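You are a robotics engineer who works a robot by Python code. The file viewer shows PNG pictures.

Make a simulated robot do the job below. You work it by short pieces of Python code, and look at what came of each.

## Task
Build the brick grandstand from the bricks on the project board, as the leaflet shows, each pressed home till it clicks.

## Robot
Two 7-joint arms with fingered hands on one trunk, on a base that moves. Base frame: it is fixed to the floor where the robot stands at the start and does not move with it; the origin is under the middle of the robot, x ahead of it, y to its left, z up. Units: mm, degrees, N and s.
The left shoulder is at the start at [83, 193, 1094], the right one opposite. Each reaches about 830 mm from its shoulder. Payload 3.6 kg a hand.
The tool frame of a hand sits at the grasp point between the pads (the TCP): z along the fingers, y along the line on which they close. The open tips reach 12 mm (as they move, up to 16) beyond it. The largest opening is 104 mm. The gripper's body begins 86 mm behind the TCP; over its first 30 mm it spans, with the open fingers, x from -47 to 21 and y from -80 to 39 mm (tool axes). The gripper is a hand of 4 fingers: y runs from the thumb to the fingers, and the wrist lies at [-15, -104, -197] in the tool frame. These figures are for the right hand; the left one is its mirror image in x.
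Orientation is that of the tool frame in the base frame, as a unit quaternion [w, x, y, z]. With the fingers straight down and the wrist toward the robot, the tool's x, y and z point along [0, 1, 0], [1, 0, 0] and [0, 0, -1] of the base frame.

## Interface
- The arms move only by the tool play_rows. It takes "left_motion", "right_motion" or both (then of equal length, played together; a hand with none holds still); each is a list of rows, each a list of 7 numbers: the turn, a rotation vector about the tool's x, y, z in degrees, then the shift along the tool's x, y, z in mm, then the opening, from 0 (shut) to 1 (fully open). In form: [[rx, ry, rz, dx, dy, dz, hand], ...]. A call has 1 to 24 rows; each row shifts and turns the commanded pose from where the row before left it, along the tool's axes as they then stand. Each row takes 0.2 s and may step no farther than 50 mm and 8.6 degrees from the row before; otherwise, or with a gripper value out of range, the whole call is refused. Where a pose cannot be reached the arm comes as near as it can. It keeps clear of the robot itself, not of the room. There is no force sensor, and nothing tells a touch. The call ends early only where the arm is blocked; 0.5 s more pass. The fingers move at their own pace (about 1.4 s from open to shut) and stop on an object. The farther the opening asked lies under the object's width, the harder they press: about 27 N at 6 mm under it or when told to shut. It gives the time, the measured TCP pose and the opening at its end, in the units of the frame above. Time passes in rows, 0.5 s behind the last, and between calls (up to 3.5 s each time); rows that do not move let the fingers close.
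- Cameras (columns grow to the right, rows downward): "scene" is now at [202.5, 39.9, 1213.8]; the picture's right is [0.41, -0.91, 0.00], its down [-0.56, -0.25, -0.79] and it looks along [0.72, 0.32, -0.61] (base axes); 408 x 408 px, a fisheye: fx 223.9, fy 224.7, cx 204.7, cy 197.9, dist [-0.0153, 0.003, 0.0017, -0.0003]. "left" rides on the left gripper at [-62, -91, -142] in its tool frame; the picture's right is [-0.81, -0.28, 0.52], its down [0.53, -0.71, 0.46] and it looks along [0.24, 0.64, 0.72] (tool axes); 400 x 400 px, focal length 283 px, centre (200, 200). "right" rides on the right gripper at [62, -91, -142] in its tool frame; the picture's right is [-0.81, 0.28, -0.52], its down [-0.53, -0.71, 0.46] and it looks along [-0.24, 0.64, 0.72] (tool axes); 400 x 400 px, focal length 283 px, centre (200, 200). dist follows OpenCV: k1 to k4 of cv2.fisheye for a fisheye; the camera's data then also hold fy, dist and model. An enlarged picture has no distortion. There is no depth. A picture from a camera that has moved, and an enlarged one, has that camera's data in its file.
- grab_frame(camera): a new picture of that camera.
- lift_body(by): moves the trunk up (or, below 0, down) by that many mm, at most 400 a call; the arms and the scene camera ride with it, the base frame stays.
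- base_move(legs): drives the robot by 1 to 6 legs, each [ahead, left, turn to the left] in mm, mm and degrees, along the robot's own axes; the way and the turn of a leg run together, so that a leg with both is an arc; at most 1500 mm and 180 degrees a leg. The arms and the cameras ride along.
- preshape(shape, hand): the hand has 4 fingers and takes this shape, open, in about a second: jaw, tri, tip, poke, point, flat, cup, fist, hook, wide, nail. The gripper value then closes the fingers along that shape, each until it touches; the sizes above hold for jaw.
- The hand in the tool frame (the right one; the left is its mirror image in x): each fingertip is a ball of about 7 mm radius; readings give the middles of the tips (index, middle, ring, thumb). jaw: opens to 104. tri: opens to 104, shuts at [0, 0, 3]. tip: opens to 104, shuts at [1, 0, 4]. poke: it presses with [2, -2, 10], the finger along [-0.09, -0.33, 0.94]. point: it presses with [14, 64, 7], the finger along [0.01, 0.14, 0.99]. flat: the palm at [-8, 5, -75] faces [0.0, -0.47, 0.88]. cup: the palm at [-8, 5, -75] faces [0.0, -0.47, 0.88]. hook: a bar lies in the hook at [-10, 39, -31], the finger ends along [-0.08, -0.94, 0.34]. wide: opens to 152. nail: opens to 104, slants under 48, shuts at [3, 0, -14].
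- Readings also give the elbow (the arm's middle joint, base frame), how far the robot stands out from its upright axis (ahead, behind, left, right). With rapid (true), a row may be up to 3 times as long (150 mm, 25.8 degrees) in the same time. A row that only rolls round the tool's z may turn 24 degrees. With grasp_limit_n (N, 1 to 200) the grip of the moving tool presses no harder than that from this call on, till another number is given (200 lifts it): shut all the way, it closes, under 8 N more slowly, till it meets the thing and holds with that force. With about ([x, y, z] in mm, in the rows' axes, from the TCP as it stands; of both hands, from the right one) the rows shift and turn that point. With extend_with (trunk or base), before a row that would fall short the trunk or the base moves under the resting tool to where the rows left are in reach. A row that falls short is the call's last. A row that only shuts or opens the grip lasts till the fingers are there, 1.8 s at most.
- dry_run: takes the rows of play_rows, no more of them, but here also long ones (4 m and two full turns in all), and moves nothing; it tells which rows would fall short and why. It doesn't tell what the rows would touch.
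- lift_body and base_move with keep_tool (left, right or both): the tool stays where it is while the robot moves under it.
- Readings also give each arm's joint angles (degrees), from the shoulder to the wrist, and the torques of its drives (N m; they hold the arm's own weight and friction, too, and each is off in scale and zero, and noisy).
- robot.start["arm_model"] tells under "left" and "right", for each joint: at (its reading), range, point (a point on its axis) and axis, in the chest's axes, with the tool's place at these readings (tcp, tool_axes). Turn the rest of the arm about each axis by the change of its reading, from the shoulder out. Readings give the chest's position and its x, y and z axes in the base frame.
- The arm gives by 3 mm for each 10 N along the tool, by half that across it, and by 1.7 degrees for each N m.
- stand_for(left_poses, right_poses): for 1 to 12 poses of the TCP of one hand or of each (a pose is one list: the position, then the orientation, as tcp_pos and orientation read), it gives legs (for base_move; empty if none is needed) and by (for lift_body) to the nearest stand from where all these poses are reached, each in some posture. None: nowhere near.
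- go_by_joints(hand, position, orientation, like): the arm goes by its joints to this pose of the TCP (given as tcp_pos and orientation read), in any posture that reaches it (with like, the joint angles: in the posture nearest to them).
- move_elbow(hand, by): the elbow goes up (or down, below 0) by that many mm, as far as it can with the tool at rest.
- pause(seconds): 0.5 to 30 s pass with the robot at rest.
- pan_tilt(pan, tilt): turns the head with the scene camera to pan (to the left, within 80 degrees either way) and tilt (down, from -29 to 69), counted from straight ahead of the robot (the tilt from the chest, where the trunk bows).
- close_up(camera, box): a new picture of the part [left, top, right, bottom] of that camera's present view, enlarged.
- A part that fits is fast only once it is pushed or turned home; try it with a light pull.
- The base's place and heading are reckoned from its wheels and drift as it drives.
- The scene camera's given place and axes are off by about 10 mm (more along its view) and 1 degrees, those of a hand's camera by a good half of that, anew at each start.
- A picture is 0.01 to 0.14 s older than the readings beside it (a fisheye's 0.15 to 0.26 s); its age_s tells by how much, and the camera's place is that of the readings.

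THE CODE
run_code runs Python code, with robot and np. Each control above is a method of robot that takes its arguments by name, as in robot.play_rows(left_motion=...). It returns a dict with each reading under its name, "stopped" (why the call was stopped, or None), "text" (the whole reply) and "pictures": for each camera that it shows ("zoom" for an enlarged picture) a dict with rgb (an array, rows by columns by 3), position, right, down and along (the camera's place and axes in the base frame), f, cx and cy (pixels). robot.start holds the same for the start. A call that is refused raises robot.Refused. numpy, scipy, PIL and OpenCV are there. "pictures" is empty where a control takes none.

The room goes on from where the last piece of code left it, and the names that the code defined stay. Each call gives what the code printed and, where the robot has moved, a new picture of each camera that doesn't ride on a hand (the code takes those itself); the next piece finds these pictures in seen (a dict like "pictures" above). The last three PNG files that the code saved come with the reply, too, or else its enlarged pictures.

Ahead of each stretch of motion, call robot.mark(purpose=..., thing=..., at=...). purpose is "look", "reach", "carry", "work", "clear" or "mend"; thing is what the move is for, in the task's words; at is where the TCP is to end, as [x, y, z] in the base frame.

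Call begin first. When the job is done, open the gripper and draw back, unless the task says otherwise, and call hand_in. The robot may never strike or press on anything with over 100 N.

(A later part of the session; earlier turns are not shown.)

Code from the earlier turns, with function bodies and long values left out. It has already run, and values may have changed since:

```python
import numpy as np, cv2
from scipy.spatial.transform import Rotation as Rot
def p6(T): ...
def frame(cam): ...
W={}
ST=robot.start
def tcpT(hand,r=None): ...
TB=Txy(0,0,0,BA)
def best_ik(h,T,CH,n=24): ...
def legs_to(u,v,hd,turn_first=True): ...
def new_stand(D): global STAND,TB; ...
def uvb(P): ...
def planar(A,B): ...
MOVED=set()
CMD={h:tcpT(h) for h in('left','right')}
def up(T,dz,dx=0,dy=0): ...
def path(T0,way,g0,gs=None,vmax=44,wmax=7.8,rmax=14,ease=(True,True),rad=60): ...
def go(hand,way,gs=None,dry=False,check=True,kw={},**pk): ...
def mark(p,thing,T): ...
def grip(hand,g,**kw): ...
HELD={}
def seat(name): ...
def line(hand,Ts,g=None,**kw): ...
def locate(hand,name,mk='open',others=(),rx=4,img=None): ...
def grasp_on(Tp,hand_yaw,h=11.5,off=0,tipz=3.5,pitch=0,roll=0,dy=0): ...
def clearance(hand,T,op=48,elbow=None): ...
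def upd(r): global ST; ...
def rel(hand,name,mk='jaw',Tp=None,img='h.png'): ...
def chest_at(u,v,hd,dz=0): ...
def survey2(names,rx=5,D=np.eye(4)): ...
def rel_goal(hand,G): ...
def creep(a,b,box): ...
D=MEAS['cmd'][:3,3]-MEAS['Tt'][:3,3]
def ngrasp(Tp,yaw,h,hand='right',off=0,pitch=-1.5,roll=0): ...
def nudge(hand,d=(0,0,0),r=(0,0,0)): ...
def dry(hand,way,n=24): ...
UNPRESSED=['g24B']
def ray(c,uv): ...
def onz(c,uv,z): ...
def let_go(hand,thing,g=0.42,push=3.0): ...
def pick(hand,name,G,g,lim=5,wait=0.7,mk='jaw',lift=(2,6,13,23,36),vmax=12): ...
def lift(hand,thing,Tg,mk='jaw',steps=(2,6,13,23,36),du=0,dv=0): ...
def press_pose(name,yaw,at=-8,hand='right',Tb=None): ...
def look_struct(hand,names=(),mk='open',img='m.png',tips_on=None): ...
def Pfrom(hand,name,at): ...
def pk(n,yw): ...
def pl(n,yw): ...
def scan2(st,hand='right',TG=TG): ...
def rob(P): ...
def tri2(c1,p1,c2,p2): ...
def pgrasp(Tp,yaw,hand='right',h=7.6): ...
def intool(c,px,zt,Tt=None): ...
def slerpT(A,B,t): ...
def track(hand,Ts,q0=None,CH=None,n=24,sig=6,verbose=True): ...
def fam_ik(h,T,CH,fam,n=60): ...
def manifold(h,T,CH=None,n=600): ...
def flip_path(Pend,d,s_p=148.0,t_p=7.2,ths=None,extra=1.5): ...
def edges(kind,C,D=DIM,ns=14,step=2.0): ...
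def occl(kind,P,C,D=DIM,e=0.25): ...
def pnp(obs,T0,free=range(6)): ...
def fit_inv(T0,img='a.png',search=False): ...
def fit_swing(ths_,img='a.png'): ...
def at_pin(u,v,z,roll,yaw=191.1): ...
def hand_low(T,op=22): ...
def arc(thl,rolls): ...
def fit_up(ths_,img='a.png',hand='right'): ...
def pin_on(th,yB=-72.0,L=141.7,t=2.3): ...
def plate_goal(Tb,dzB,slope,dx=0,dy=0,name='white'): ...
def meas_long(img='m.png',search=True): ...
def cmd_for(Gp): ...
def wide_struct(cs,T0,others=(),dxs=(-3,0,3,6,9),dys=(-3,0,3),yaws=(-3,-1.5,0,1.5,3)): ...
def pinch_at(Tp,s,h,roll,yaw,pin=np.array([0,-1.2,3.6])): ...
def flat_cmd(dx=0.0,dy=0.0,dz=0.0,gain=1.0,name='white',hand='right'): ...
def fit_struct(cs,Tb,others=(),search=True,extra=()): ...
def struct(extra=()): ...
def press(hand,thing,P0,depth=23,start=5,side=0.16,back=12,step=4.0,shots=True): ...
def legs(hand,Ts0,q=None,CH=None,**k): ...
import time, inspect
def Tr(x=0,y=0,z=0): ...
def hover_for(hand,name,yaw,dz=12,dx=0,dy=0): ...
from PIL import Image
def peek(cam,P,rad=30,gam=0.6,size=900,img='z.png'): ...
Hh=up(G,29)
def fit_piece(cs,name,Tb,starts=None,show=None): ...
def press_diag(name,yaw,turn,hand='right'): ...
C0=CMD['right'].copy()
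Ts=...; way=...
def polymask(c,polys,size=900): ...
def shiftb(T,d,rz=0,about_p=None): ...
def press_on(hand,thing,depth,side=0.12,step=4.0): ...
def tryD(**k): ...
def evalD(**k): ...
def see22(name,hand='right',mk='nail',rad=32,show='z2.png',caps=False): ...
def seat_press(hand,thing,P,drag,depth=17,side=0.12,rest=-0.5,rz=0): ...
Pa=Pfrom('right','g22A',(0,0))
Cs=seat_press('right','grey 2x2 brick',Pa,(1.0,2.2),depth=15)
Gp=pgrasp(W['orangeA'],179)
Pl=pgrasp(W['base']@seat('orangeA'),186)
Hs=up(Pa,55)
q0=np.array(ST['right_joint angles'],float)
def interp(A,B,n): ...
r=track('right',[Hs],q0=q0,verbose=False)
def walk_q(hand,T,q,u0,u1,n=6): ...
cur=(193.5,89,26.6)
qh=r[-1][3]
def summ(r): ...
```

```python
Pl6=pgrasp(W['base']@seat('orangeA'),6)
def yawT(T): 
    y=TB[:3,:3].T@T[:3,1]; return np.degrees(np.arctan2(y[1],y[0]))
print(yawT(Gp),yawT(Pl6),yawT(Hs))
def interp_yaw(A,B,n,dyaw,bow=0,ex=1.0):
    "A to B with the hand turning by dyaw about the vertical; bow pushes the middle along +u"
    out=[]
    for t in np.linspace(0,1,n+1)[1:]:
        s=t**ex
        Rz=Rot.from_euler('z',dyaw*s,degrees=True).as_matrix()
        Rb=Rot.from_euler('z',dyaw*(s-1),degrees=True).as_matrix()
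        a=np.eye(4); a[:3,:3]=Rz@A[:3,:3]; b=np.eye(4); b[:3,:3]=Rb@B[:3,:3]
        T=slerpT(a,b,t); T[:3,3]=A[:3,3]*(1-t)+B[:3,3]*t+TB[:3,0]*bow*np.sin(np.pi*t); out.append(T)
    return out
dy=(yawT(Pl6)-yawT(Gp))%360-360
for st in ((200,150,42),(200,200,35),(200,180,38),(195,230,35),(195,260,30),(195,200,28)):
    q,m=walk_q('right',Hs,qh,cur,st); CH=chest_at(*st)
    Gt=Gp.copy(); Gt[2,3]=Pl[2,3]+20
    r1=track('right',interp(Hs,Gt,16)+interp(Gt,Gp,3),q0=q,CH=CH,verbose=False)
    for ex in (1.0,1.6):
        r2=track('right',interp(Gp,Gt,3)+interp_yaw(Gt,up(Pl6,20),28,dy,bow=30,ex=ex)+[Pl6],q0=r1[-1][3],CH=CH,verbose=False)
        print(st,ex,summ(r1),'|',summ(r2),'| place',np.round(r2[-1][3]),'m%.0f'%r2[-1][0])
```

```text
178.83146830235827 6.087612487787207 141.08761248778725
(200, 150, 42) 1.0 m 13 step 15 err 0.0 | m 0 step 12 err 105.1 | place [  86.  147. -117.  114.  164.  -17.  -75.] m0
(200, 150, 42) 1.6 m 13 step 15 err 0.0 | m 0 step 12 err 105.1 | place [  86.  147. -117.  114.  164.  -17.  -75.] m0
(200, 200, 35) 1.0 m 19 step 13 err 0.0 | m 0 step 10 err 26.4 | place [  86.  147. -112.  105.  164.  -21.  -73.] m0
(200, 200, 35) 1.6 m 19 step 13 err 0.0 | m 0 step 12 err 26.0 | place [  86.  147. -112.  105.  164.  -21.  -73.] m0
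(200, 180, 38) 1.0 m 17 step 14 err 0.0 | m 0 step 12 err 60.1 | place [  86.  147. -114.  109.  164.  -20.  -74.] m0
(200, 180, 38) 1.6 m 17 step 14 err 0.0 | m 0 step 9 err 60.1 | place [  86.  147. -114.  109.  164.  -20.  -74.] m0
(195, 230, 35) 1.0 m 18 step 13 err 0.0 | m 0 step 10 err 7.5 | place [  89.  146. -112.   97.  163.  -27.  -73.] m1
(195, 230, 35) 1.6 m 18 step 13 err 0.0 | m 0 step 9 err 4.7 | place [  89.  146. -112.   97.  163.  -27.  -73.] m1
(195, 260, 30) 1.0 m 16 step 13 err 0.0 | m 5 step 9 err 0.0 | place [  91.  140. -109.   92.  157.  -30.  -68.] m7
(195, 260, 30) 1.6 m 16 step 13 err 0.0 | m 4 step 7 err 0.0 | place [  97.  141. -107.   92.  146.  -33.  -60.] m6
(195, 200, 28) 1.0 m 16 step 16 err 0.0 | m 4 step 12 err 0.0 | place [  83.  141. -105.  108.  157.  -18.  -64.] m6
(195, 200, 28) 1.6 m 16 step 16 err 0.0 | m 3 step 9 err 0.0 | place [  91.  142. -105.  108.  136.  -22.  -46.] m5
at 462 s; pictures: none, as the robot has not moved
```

```python
t0=time.time()
r=fam_ik('right',Gp,chest_at(195,260,30),'up'); print(r, time.time()-t0)
def fm(T,CH,fam,hand='right'):
    r=fam_ik(hand,T,CH,fam,n=30)
    return None if r is None else r
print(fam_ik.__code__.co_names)
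```

```text
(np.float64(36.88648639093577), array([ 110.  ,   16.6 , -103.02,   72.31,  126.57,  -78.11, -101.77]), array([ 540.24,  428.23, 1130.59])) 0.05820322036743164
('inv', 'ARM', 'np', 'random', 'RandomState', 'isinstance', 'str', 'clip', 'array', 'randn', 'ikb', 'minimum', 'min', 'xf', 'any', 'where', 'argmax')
at 462 s; pictures: none, as the robot has not moved
```

```python
def fmm(T,CH,fam='up',hand='right'):
    r=fam_ik(hand,T,CH,fam,n=60)
    return -99 if r is None or r[0] is None else r[0]
rows=[]
for dz in (0,100):
  for v in (140,200,260,330):
    s=''
    for hd in (5,15,25,35,45):
        CH=chest_at(195,v,hd,dz)
        s+=' | hd%d %3.0f %3.0f %3.0f'%(hd,fmm(Gp,CH),fmm(Pl6,CH),fmm(Pl,CH))
    print('dz',dz,'v',v,s)
```

```text
dz 0 v 140  | hd5 -196  21   7 | hd15 -119  19   0 | hd25 -38   8   4 | hd35  18  -0   0 | hd45  35  -0 -22
dz 0 v 200  | hd5 -78  33  -0 | hd15 -16  20   0 | hd25  17   9 -25 | hd35  35  -0 -10 | hd45  39  -0 -67
dz 0 v 260  | hd5 -68  35   2 | hd15  15  23   0 | hd25  32  12   6 | hd35  39   2   0 | hd45  42  -0 -113
dz 0 v 330  | hd5  15  40   4 | hd15  30  28   3 | hd25  38  17   9 | hd35  41   8  -3 | hd45  42   5 -173
dz 100 v 140  | hd5 -211  29   5 | hd15 -119  28   5 | hd25 -55  17   2 | hd35 -22   6  -5 | hd45  30  -0 -24
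dz 100 v 200  | hd5 -154  40  -0 | hd15 -76  31  -0 | hd25  -9  18 -16 | hd35  29   6   0 | hd45  42  -0 -67
dz 100 v 260  | hd5 -58  38   4 | hd15   3  29   4 | hd25  26  18   7 | hd35  42   7   5 | hd45  46  -0 -112
dz 100 v 330  | hd5   8  21  15 | hd15  26  22  20 | hd25  40  21  26 | hd35  45  12   7 | hd45  48   6 -181
at 462 s; pictures: none, as the robot has not moved
```

```python
Gk=grasp_on(W['black'],-73,h=11,off=1.5,dy=2.5)
print(np.round(uvb(Gk[:3,3]),1),yawT(Gk), clearance('left',Gk,op=44))
print(ST['left_joint angles'],ST['left_shape'])
for dz in (0,-60):
  for v in (300,330,360,400):
    s=''
    for hd in (0,5,10,15):
        CH=chest_at(197,v,hd,dz); b=best_ik('left',Gk,CH)
        s+=' | hd%d L%3.0f R %3.0f %3.0f'%(hd,b[0],fmm(Gp,CH),fmm(Pl6,CH))
    print('dz',dz,'v',v,s)
print(best_ik('left',Gk,chest_at(197,360,10,0)))
```

```text
[[920.  540.3 873.2]] -73.07798054891327 {'panel': (98, 'palm'), 'strut': (76, 'finger'), 'wall': (53, 'palm')}
[43.4, 107.4, 16.9, 122.0, 101.2, -76.9, 36.5] jaw
dz 0 v 300  | hd0 L-61 R -21  44 | hd5 L-74 R   8  37 | hd10 L-88 R  17  31 | hd15 L-101 R  25  25
dz 0 v 330  | hd0 L-56 R   7  46 | hd5 L-68 R  15  40 | hd10 L-83 R  23  33 | hd15 L-97 R  31  27
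dz 0 v 360  | hd0 L-51 R  14  42 | hd5 L-64 R  22  42 | hd10 L-80 R  29  36 | hd15 L-92 R  35  30
dz 0 v 400  | hd0 L-47 R  22  33 | hd5 L-60 R  29  35 | hd10 L-76 R  35  37 | hd15 L-88 R  37  36
dz -60 v 300  | hd0 L-55 R   1  43 | hd5 L-69 R  10  35 | hd10 L-81 R  18  28 | hd15 L-94 R  26  22
dz -60 v 330  | hd0 L-49 R   9  45 | hd5 L-64 R  17  38 | hd10 L-77 R  25  31 | hd15 L-89 R  31  25
dz -60 v 360  | hd0 L-44 R  15  48 | hd5 L-59 R  23  41 | hd10 L-74 R  29  34 | hd15 L-86 R  33  28
dz -60 v 400  | hd0 L-40 R  23  46 | hd5 L-55 R  29  46 | hd10 L-70 R  32  41 | hd15 L-81 R  33  35
(np.float64(-79.5119751464631), None, None)
at 462 s; pictures: none, as the robot has not moved
```

```python
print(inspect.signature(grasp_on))
opts={'-73':grasp_on(W['black'],-73,h=11,off=1.5,dy=2.5),'17':grasp_on(W['black'],17,h=11,off=1.5,dy=2.5),'107':grasp_on(W['black'],107,h=11,off=1.5,dy=2.5),
      '-73r+12':grasp_on(W['black'],-73,h=11.5,off=1.5,dy=2.5,roll=12),'-73r-12':grasp_on(W['black'],-73,h=11.5,off=1.5,dy=2.5,roll=-12),
      '-73p+12':grasp_on(W['black'],-73,h=11.5,off=1.5,dy=2.5,pitch=12),'-73p-12':grasp_on(W['black'],-73,h=11.5,off=1.5,dy=2.5,pitch=-12)}
for k,T in opts.items():
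    print(k,'wrist',np.round(uvb((T@np.array([15,-104,-197,1]))[:3])),clearance('left',T,op=44))
for dz in (0,-100):
  for v in (330,420,500):
    for hd in (-30,-15,0,12):
        CH=chest_at(197,v,hd,dz)
        print(dz,v,hd,{k:int(best_ik('left',T,CH,n=12)[0]) for k,T in opts.items()})
```

```text
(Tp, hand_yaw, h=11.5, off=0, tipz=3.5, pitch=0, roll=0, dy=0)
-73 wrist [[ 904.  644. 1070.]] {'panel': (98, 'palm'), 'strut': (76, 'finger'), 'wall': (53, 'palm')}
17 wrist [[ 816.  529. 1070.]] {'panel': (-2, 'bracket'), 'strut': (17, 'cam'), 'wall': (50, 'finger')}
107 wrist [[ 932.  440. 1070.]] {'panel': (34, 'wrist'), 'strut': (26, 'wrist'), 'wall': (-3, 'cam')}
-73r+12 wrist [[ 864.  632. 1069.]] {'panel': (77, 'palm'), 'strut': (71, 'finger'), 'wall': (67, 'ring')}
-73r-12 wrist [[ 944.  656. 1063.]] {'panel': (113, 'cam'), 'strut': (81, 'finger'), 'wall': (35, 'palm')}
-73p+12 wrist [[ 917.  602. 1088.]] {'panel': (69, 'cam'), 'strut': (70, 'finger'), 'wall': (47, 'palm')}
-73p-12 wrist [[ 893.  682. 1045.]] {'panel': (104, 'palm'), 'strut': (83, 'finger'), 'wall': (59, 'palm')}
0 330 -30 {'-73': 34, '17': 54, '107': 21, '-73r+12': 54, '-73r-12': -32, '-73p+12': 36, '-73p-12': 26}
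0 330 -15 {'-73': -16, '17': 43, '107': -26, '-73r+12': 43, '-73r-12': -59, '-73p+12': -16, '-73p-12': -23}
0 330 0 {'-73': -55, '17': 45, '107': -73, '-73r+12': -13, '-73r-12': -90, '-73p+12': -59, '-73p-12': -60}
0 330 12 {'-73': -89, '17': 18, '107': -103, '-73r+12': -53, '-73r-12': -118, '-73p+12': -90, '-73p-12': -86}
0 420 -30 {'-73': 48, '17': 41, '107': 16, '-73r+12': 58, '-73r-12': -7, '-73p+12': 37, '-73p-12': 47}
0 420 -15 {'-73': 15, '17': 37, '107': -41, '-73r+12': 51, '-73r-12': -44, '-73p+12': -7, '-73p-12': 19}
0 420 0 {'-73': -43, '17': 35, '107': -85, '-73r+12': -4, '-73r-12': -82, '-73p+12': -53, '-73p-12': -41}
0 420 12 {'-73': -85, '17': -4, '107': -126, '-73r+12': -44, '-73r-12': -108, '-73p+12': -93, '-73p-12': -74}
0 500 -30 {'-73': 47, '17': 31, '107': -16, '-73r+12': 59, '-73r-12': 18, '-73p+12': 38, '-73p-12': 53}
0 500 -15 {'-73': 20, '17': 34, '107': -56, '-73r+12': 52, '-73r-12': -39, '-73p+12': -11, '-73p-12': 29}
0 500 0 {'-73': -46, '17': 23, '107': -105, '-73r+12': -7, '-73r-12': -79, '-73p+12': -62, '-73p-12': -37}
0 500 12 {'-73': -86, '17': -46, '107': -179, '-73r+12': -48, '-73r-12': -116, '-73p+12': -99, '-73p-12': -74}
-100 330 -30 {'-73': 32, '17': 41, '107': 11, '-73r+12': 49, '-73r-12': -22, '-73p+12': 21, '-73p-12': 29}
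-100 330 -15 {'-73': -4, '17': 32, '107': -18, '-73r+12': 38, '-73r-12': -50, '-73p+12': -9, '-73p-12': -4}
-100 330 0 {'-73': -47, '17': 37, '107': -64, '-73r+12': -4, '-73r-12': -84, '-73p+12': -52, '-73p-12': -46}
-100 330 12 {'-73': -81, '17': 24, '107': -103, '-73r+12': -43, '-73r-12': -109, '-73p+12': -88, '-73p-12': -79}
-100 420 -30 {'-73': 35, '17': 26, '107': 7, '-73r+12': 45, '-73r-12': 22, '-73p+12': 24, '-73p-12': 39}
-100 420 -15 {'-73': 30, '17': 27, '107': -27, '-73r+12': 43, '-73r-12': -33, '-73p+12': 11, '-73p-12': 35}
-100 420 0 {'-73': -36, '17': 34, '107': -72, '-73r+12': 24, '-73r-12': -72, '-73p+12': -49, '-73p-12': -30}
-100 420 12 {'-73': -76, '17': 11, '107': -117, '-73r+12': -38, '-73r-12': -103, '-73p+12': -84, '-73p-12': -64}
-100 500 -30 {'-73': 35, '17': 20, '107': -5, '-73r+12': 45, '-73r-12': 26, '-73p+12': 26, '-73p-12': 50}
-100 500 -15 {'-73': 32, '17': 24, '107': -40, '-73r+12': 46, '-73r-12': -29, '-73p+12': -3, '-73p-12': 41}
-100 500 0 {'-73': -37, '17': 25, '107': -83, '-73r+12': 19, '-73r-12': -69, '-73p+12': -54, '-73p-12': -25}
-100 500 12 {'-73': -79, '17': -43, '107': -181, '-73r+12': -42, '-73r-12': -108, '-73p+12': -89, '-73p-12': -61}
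at 462 s; pictures: none, as the robot has not moved
```

```python
cl=frame('left'); print(np.round(uvb(cl['position'])),np.round(TB[:3,:3].T@cl['along'],2))
Image.fromarray(cv2.resize(cl['rgb'],(800,800),interpolation=cv2.INTER_CUBIC)).save('a.png')
Image.fromarray(cv2.resize(robot.start['pictures']['scene']['rgb'],(816,816),interpolation=cv2.INTER_CUBIC)).save('b.png')
```

```text
[[ 352.  468. 1318.]] [ 0.47  0.51 -0.72]
at 462 s; pictures: a.png, b.png
```

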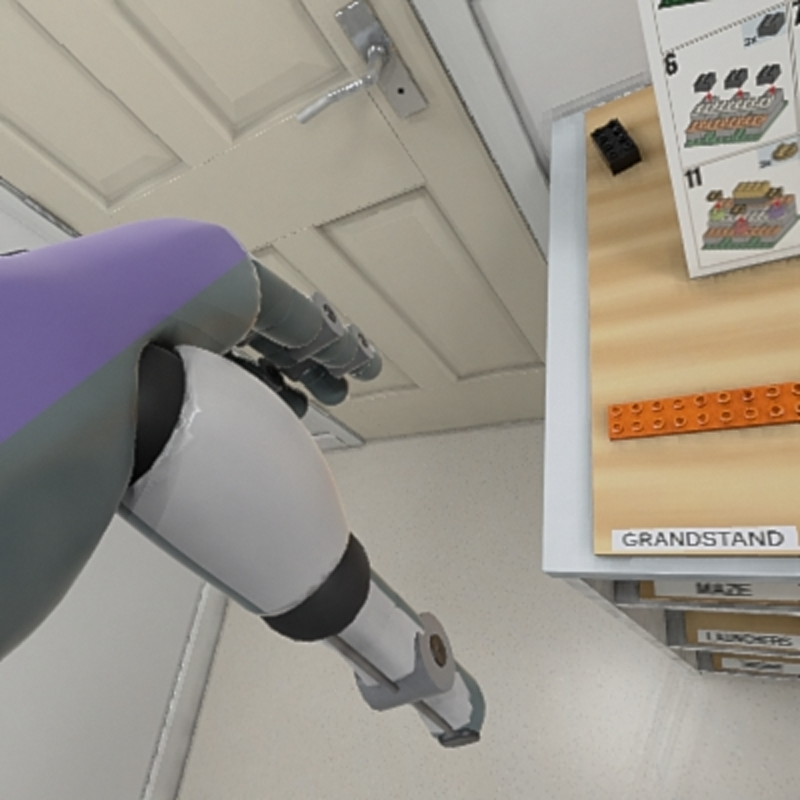

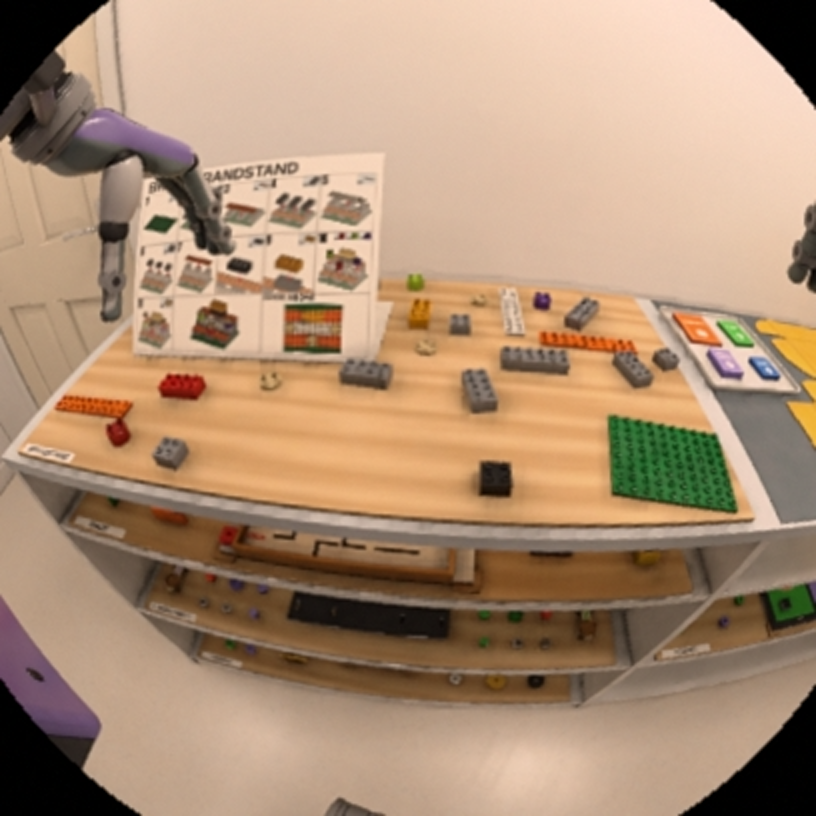

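```python
mark('clear','grey 2x2 brick',up(Pa,60))
go('right',[up(Cs,2),up(Pa,62)],gs=[0.08,0.39],kw=dict(grasp_limit_n=20),vmax=22,rad=10)
L=legs_to(196,325,12); print(L)
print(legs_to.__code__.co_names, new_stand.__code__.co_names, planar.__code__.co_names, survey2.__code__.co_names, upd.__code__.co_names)
```

```text
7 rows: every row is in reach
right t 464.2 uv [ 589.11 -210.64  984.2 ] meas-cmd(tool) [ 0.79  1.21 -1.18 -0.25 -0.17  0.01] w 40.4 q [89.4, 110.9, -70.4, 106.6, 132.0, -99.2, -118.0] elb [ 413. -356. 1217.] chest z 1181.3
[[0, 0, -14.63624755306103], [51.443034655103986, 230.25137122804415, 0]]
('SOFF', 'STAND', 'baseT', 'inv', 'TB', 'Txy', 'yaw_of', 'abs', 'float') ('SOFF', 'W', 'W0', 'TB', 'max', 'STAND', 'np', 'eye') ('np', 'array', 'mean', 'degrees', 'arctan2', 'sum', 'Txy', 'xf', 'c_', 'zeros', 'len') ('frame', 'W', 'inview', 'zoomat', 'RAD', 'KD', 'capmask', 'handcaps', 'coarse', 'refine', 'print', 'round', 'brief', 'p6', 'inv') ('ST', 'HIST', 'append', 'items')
at 464 s; pictures: scene
```

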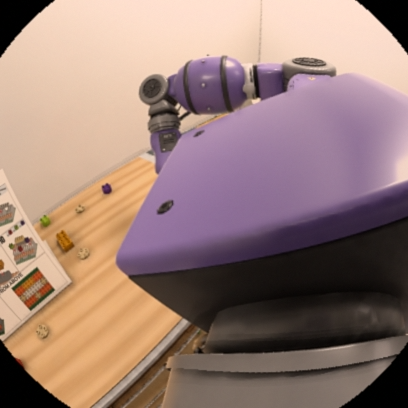

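```python
mark('reach','orange 2x10 plate',up(Gp,25))
r=robot.base_move(legs=L); upd(r); print(r['stopped'],r['robot x, y, heading'])
r=robot.pan_tilt(pan=-5,tilt=42); upd(r)
for h in ('left','right'): CMD[h]=tcpT(h)
print(np.round(uvb(np.array([*ST['robot x, y, heading'][:2],0])),1), np.round(uvb(tcpT('right')[:3,3]),1), np.round(uvb(tcpT('left')[:3,3]),1))
```

```text
None [84.1, 375.2, 30.3]
[[195.7 323.7   0. ]] [[502.8 -67.1 983.4]] [[ 526.7  724.9 1178. ]]
at 470 s; pictures: scene
```

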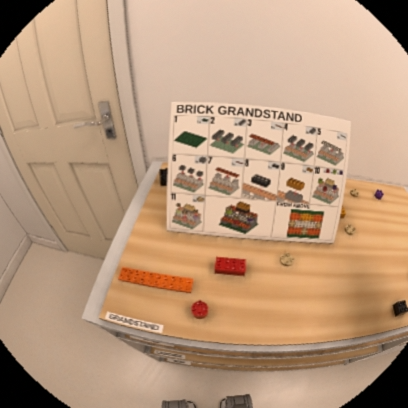

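```python
def cu(box,size=800):
    z=robot.close_up(camera='scene',box=box)['pictures']['zoom']['rgb']
    return cv2.resize(z,(size,size),interpolation=cv2.INTER_CUBIC)
a=cu([205,158,285,238]); b=cu([272,160,352,240]); c=cu([160,185,228,253]); d=cu([275,190,343,258])
Image.fromarray(np.hstack([a,b])).save('a.png'); Image.fromarray(np.hstack([c,d])).save('b.png')
res=survey2(['orangeA','red24','redR','tanA','black22','tanB','purple'],rx=10)
print(type(res))
```

```text
orangeA 0.64 n 813/854 rms 0.71 sd [0.06 0.05 0.06] [ 1.92  1.05 -0.12]
red24 0.68 n 368/375 rms 0.62 sd [0.06 0.06 0.16] [ 1.94 -2.36 -0.22]
redR 0.59 n 204/205 rms 0.62 sd [0.07 0.07 0.42] [-0.51 -2.91 -0.05]
tanA 0.63 n 172/192 rms 0.67 sd [0.09 0.08 0.49] [ 0.17 -3.01 -0.21]
tanB 0.51 n 172/191 rms 0.81 sd [0.12 0.08 0.59] [-0.53 -3.34 -0.2 ]
purple 0.59 n 178/195 rms 1.02 sd [0.17 0.14 0.86] [-3.16 -1.43 -0.25]
<class 'dict'>
at 470 s; pictures: a.png, b.png
```

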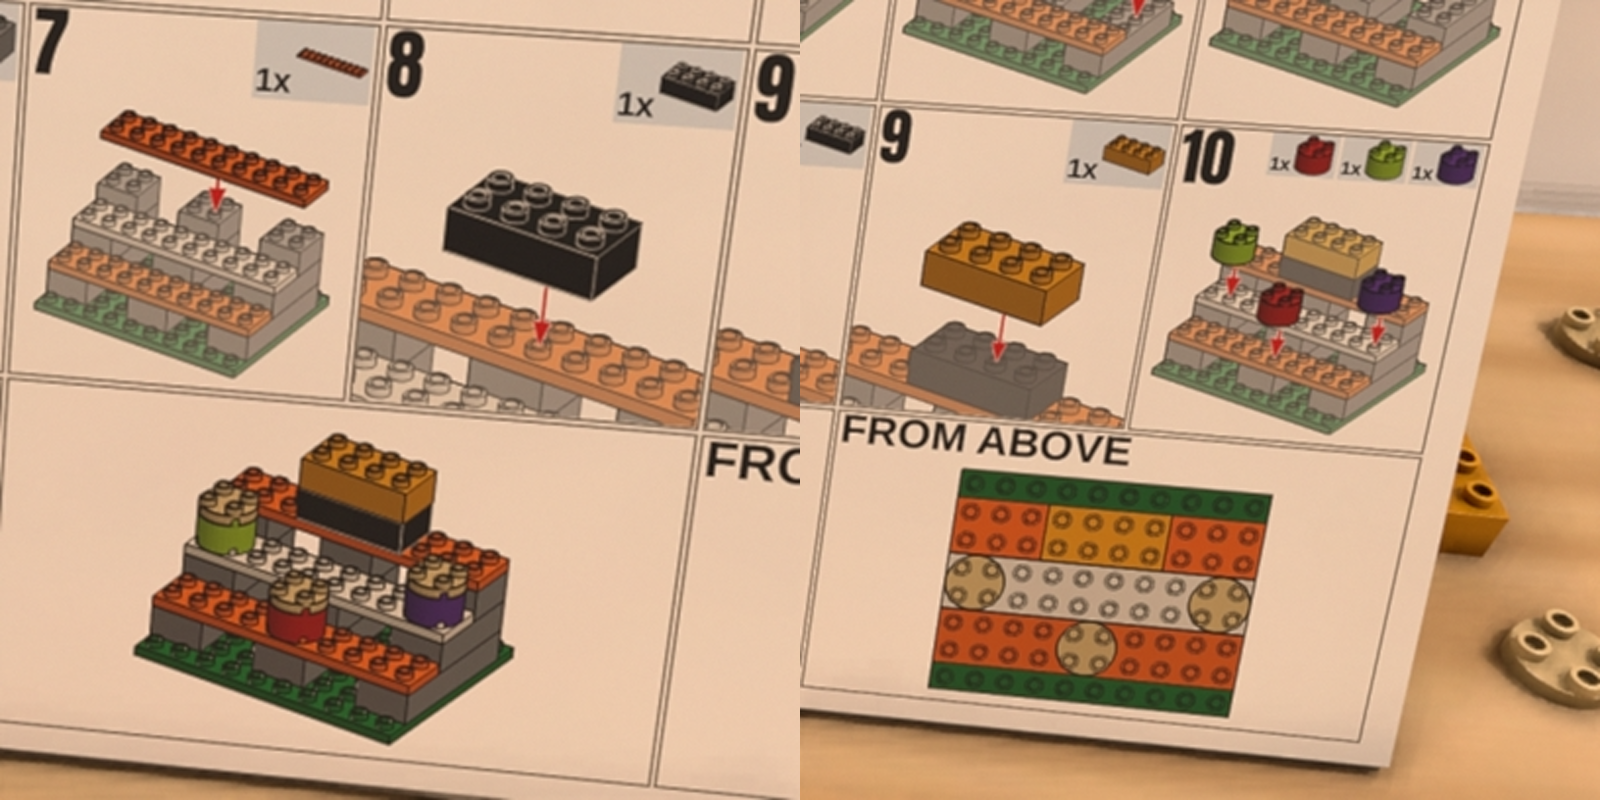

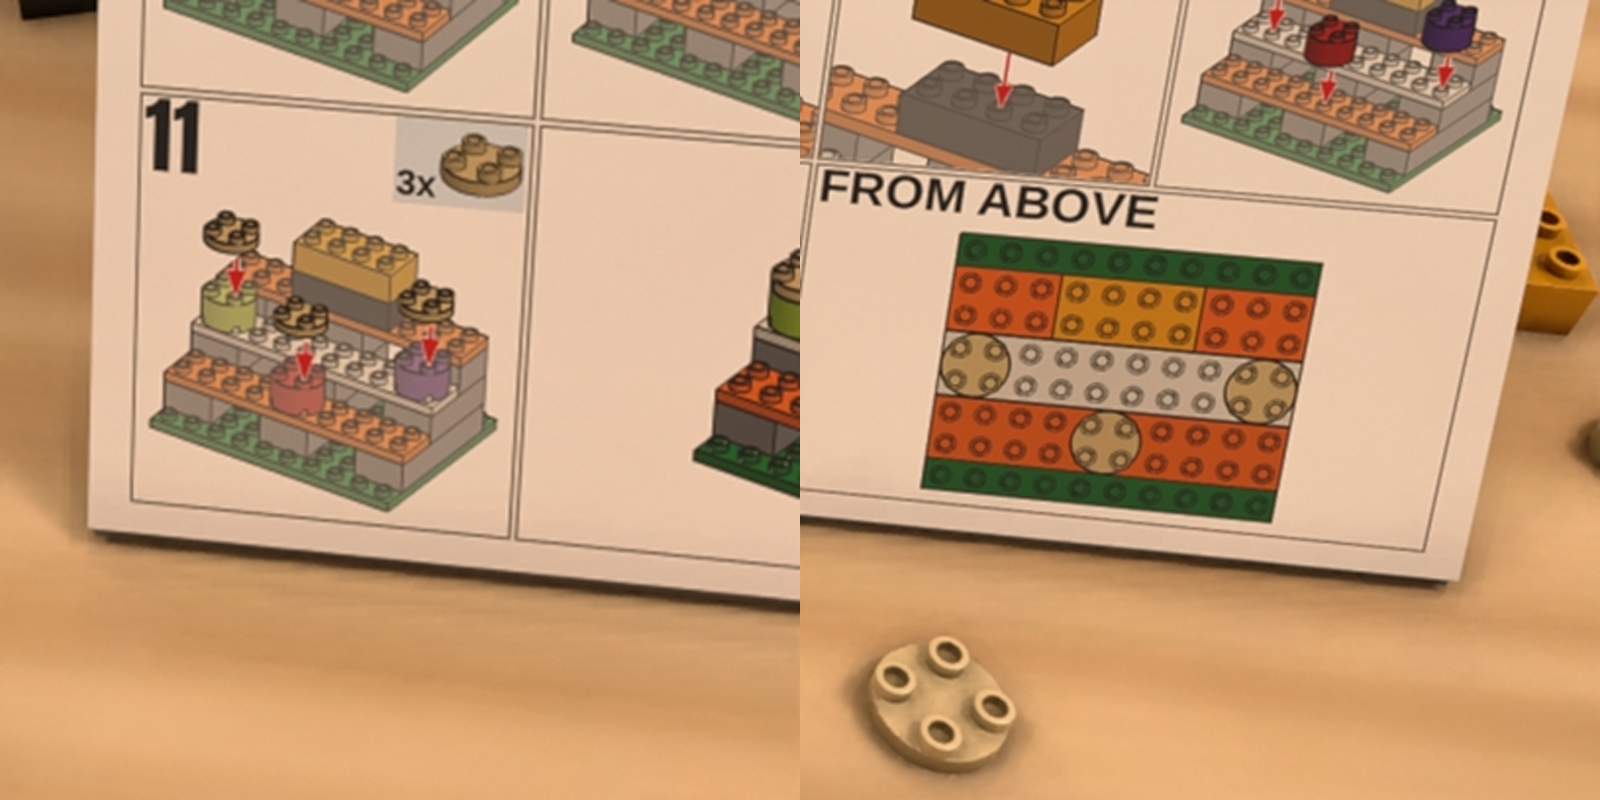

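```python
ns=list(res.keys())
D=planar([W[n][:3,3] for n in ns],[res[n][:3,3] for n in ns]); print(np.round(p6(D),2))
print([np.round((D@W[n])[:3,3]-res[n][:3,3],1).tolist() for n in ns])
new_stand(D)
W['orangeA']=res['orangeA']
Gp=pgrasp(W['orangeA'],179); Pl6=pgrasp(W['base']@seat('orangeA'),6)
C0=CMD['right'].copy(); print(yawT(C0),np.round(uvb(Gp[:3,3]),1),clearance('right',Gp,op=40))
Hh=up(Gp,22); b=up(Gp,70)
way=[b,Hh]
d=dry('right',way+[Gp])
Ts,_=path(C0,way,0.39); r1=track('right',Ts+[Gp])
```

```text
Traceback (most recent call last):
  File "code347", line 2, in <module>
    D=planar([W[n][:3,3] for n in ns],[res[n][:3,3] for n in ns]); print(np.round(p6(D),2))
                                                                                  ~~^^^
TypeError: tuple indices must be integers or slices, not tuple
at 470 s; pictures: none, as the robot has not moved
```

```python
o=planar([W[n][:3,3] for n in ns],[res[n][:3,3] for n in ns]); print(o[1:])
D=o[0]; print(np.round(p6(D),2))
print([np.round((D@W[n])[:3,3]-res[n][:3,3],1).tolist() for n in ns])
new_stand(D)
W['orangeA']=res['orangeA']
Gp=pgrasp(W['orangeA'],179); Pl6=pgrasp(W['base']@seat('orangeA'),6)
C0=CMD['right'].copy(); print(yawT(C0),np.round(uvb(Gp[:3,3]),1),clearance('right',Gp,op=40))
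Hh=up(Gp,22); b=up(Gp,70)
way=[b,Hh]
d=dry('right',way+[Gp])
Ts,_=path(C0,way,0.39); r1=track('right',Ts+[Gp])
```

```text
(array([[-2.28, -0.22],
       [ 0.59,  0.52],
       [ 0.51,  0.83],
       [ 0.42,  0.17],
       [ 0.31, -0.13],
       [ 0.44, -1.18]]),)
[-2.63 -0.56  0.    0.    0.   -0.17]
[[-2.3, -0.2, 0.0], [0.6, 0.5, 0.0], [0.5, 0.8, 0.0], [0.4, 0.2, 0.0], [0.3, -0.1, 0.0], [0.4, -1.2, 0.0]]
126.37800517171179 [[582.5 488.9 851.9]] {'panel': (77, 'cam'), 'strut': (82, 'cam'), 'wall': (296, 'wrist')}
every row is in reach
right fingertips at the last pose, as now bent (base frame): [[371.0, 645.0, 865.0], [399.0, 664.0, 898.0], [397.0, 680.0, 906.0], [425.0, 660.0, 865.0]]
  m 17 step 2 err 0.0 [  87.  110.  -68.  109.  132.  -98. -117.] [ 304. -161. 1223.]
  m 23 step 5 err 0.0 [  80.  103.  -59.  118.  132.  -92. -108.] [ 341. -161. 1212.]
  m 21 step 9 err 0.0 [ 84.  87. -58. 123. 127. -92. -94.] [ 408. -148. 1163.]
  m 21 step 9 err 0.0 [ 94.  70. -67. 123. 122. -92. -84.] [ 487. -103. 1128.]
  m 27 step 9 err 0.0 [107.  53. -83. 117. 122. -86. -83.] [ 557.  -34. 1136.]
  m 31 step 9 err 0.0 [112.  35. -90. 105. 123. -84. -86.] [ 602.   53. 1145.]
  m 32 step 10 err 0.0 [118.  16. -99.  87. 129. -83. -96.] [ 618.  153. 1169.]
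  m 25 step 7 err 0.0 [ 113.    2.  -98.   68.  126.  -89. -104.] [ 606.  229. 1142.]
  m 24 step 1 err 0.0 [ 111.    1. -100.   67.  125.  -87. -106.] [ 604.  233. 1131.]
  m 23 step 2 err 0.0 [ 109.    0. -102.   65.  125.  -86. -108.] [ 601.  236. 1120.]
  min margin 17, max step 12, max err 0.0
at 470 s; pictures: scene
```

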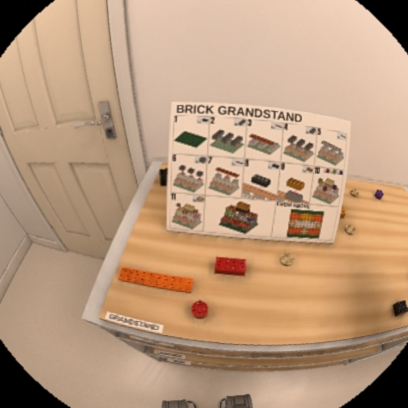

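```python
mark('reach','orange 2x10 plate',Hh)
go('right',way)
T=locate('right','orangeA',mk='open',rx=5,img='l.png')
print(ST['right_fingertips'])
```

```text
17 rows: every row is in reach
right t 473.7 uv [582.88 489.51 872.9 ] meas-cmd(tool) [-0.58 -0.36  0.97  0.04 -0.15  0.03] w 40.9 q [98.4, 1.5, -79.6, 67.2, 105.8, -99.0, -100.1] elb [ 596.  228. 1072.] chest z 1181.3
orangeA vs map [ 3.53  1.88 -1.32  0.    0.   -0.08] score 0.49 n 464/550 rms 0.69 sd [0.07 0.2  0.28 0.11]
[[1.2, 27.9, -12.4], [-8.6, -4.8, -47.5], [-25.7, -7.1, -55.0], [2.2, -27.3, -13.6]]
at 474 s; pictures: scene, l.png
```

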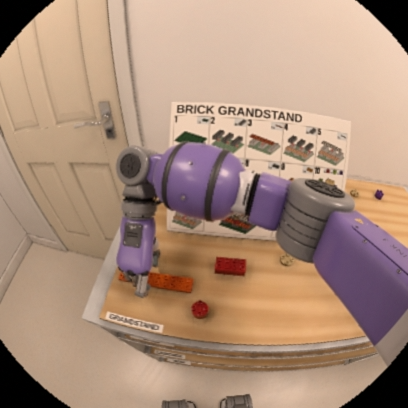

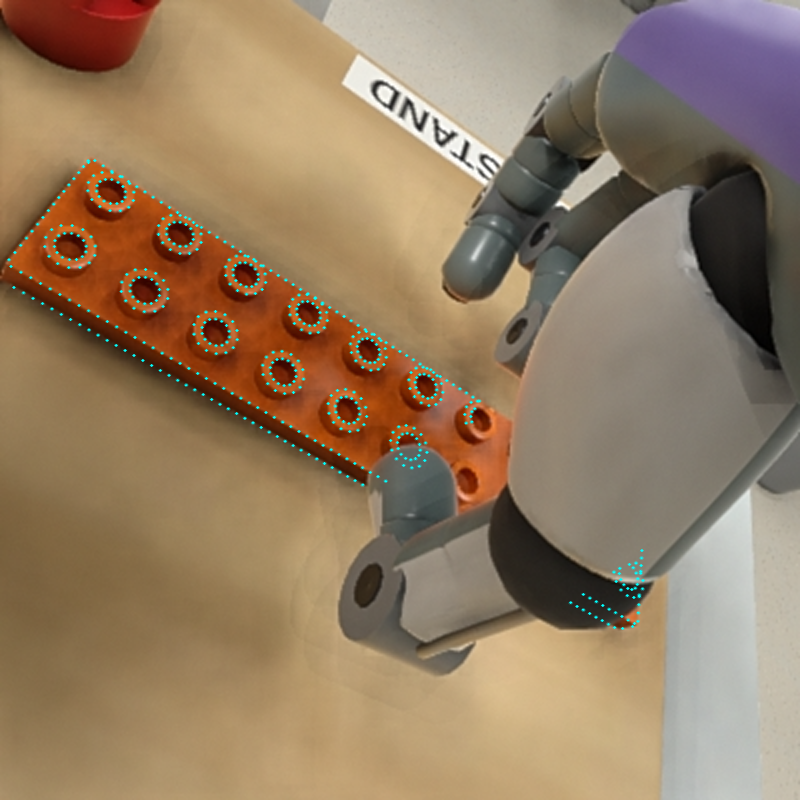

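```python
W['orangeA']=T
Gp=pgrasp(W['orangeA'],179,h=6.8)
mark('reach','orange 2x10 plate',Gp)
go('right',[up(Gp,8),Gp],vmax=8,check=False)
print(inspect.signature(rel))
Tg=rel('right','orangeA',Tp=W['orangeA'],mk='open',img='g.png') if 'mk' in inspect.signature(rel).parameters else None
```

```text
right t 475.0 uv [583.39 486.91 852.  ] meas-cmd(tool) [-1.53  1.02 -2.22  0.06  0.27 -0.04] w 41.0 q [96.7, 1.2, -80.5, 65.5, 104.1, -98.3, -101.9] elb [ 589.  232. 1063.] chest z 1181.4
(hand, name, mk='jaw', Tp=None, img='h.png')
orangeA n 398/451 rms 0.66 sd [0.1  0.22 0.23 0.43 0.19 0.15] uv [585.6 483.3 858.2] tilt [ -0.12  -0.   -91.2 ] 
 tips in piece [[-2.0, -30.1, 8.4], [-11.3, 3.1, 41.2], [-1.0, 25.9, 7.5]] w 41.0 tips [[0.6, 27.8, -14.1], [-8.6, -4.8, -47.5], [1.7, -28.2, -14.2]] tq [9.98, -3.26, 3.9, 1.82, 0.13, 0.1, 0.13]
at 475 s; pictures: scene, g.png
```

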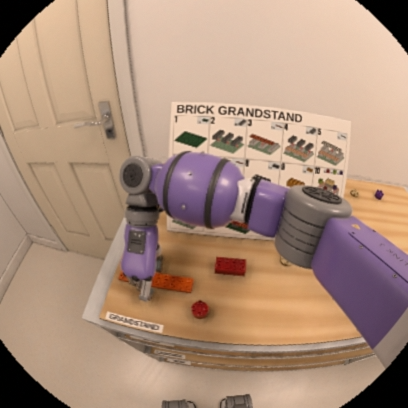

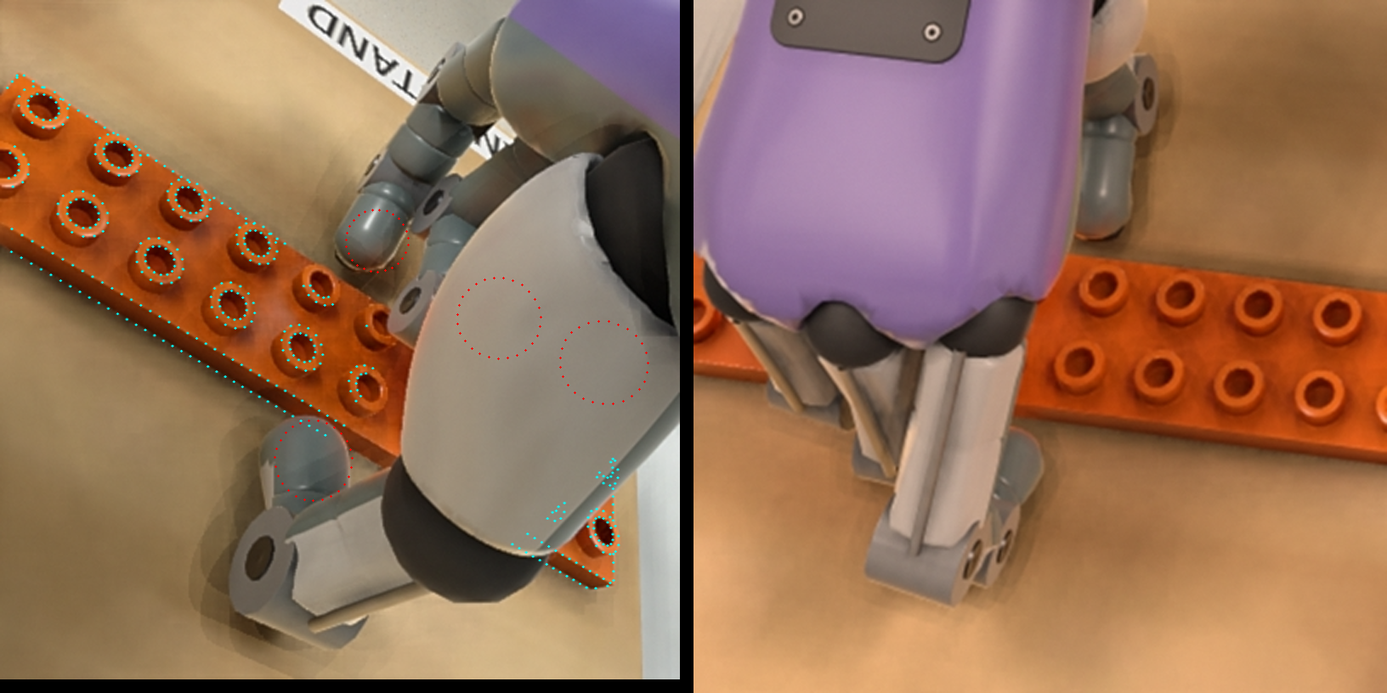

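```python
A=CMD['right']@Tr(0,-1.3,1.5)
line('right',[A])
grip('right',0,grasp_limit_n=1)
r=robot.pause(seconds=0.7); upd(r)
print(ST['right_grip_width'],ST['right_fingertips'])
Tg=rel('right','orangeA',Tp=W['orangeA'],mk='open',img='g.png')
```

```text
right t 475.7 uv [583.86 487.07 851.6 ] meas-cmd(tool) [-1.7   1.84 -3.33  0.06  0.27 -0.04] w 41.6 q [96.7, 1.1, -80.5, 65.2, 104.1, -98.3, -102.1] elb [ 589.  232. 1063.] chest z 1180.8
grip 31.2 [[1.4, 19.2, -14.5], [-8.6, -4.8, -47.5], [-25.7, -7.1, -55.0], [2.0, -24.5, -15.5]] None
30.9 [[1.4, 19.2, -14.5], [-9.2, -4.4, -47.9], [-25.1, -7.4, -57.3], [2.4, -25.3, -16.1]]
orangeA n 402/451 rms 0.62 sd [0.09 0.22 0.22 0.41 0.18 0.15] uv [587.8 484.6 858.5] tilt [ -0.14  -0.   -90.87] 
 tips in piece [[-1.7, -22.6, 7.2], [-12.3, 1.6, 40.2], [-0.5, 21.9, 8.2]] w 30.9 tips [[1.4, 19.2, -14.5], [-9.2, -4.4, -47.9], [2.4, -25.3, -16.1]] tq [10.53, -2.71, 3.77, 2.02, 0.23, 0.08, 0.15]
at 477 s; pictures: scene, g.png
```

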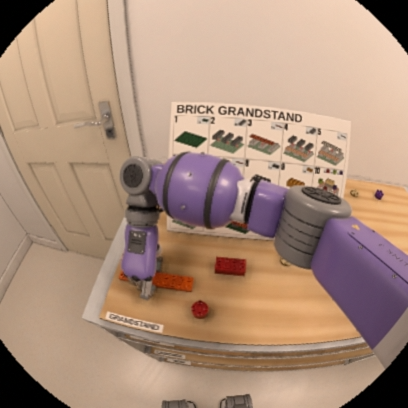

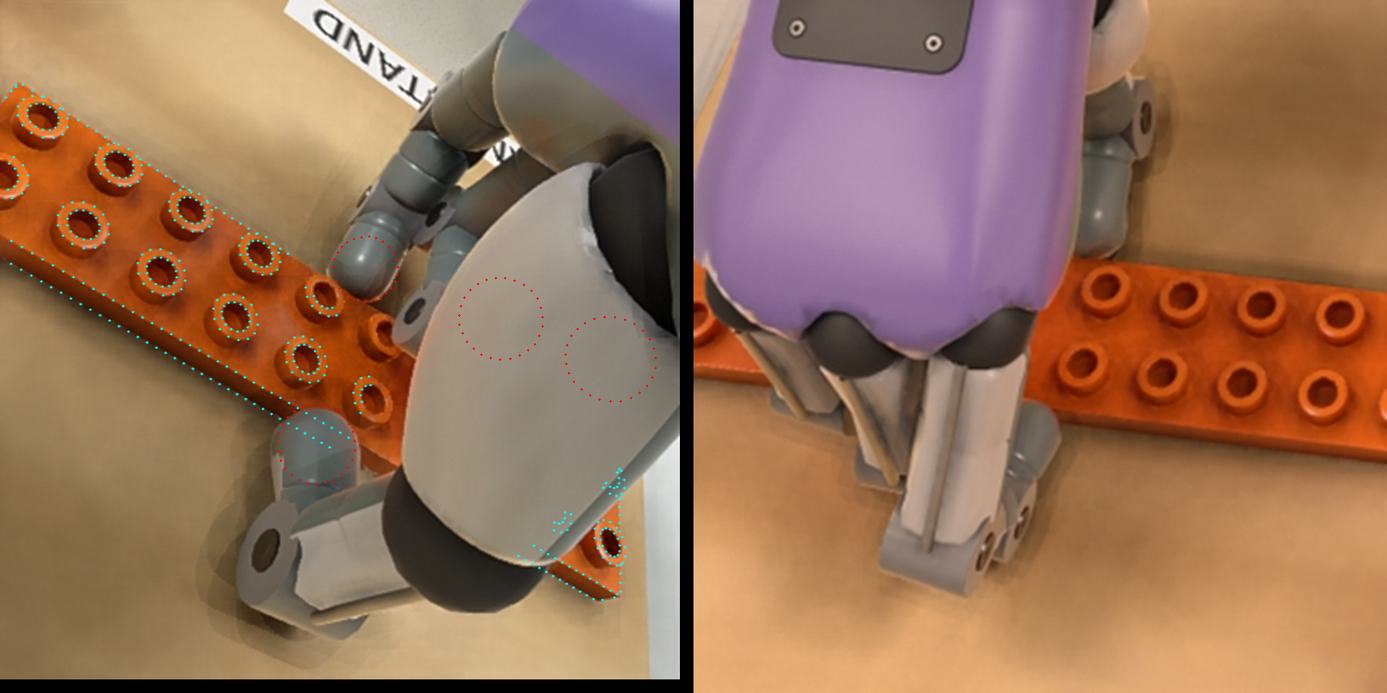

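```python
print(np.round(Tg,2))
HELD['right']=('orangeA',Tg); MOVED.add('orangeA')
r=lift('right','orange 2x10 plate',Tg,mk='open',steps=(1.5,3.5,6,9,13,18,24))
print(ST['right_fingertips'])
```

```text
[[[  0.3    0.95   0.   403.82]
  [ -0.95   0.3    0.   651.11]
  [  0.    -0.     1.   858.54]
  [  0.     0.     0.     1.  ]]

 [[  1.    -0.01   0.     3.01]
  [ -0.01  -1.     0.01  -3.48]
  [  0.    -0.01  -1.    -7.62]
  [  0.     0.     0.     1.  ]]]
Traceback (most recent call last):
  File "code352", line 3, in <module>
    r=lift('right','orange 2x10 plate',Tg,mk='open',steps=(1.5,3.5,6,9,13,18,24))
  File "code201", line 7, in lift
    name,H=HELD[hand]; mark('carry',thing,Tg); T0=CMD[hand].copy()
                       ~~~~^^^^^^^^^^^^^^^^^^
TypeError: tuple indices must be integers or slices, not tuple
at 477 s; pictures: none, as the robot has not moved
```

```python
HELD['right']=('orangeA',Tg[1].copy())
H6=hover_for('right','orangeA',6,14)
r=lift('right','orange 2x10 plate',H6,mk='open',steps=(1.5,3.5,6,9,13,18,24))
print(ST['right_fingertips'])
```

```text
right t 478.9 uv [584.53 485.59 874.3 ] meas-cmd(tool) [-0.23  1.13 -2.04  0.15  0.2  -0.04] w 7.8 q [98.3, 1.7, -78.9, 67.1, 105.2, -100.0, -99.9] elb [ 593.  229. 1072.] chest z 1180.7
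orangeA n 92/458 rms 1.09 sd [0.39 0.97 0.91 2.16 0.78 0.65] uv [587.1 481.1 877.4] tilt [  6.13  -2.76 -92.42] 
 tips in piece [[0.9, -8.4, 12.1], [-14.4, 6.8, 44.0], [-1.3, 14.8, 11.3]] w 7.8 tips [[4.9, 7.8, -13.4], [-8.7, -4.0, -47.5], [3.3, -15.4, -15.4]] tq [11.27, -3.01, 4.46, 1.81, 0.6, -0.18, 0.24]
moved in hand [ 0.72 -1.58 -5.2   5.78  2.34 -1.68]
[[4.9, 7.8, -13.4], [-8.7, -4.0, -47.5], [-24.7, -6.5, -55.4], [3.3, -15.4, -15.4]]
at 479 s; pictures: scene, h.png
```

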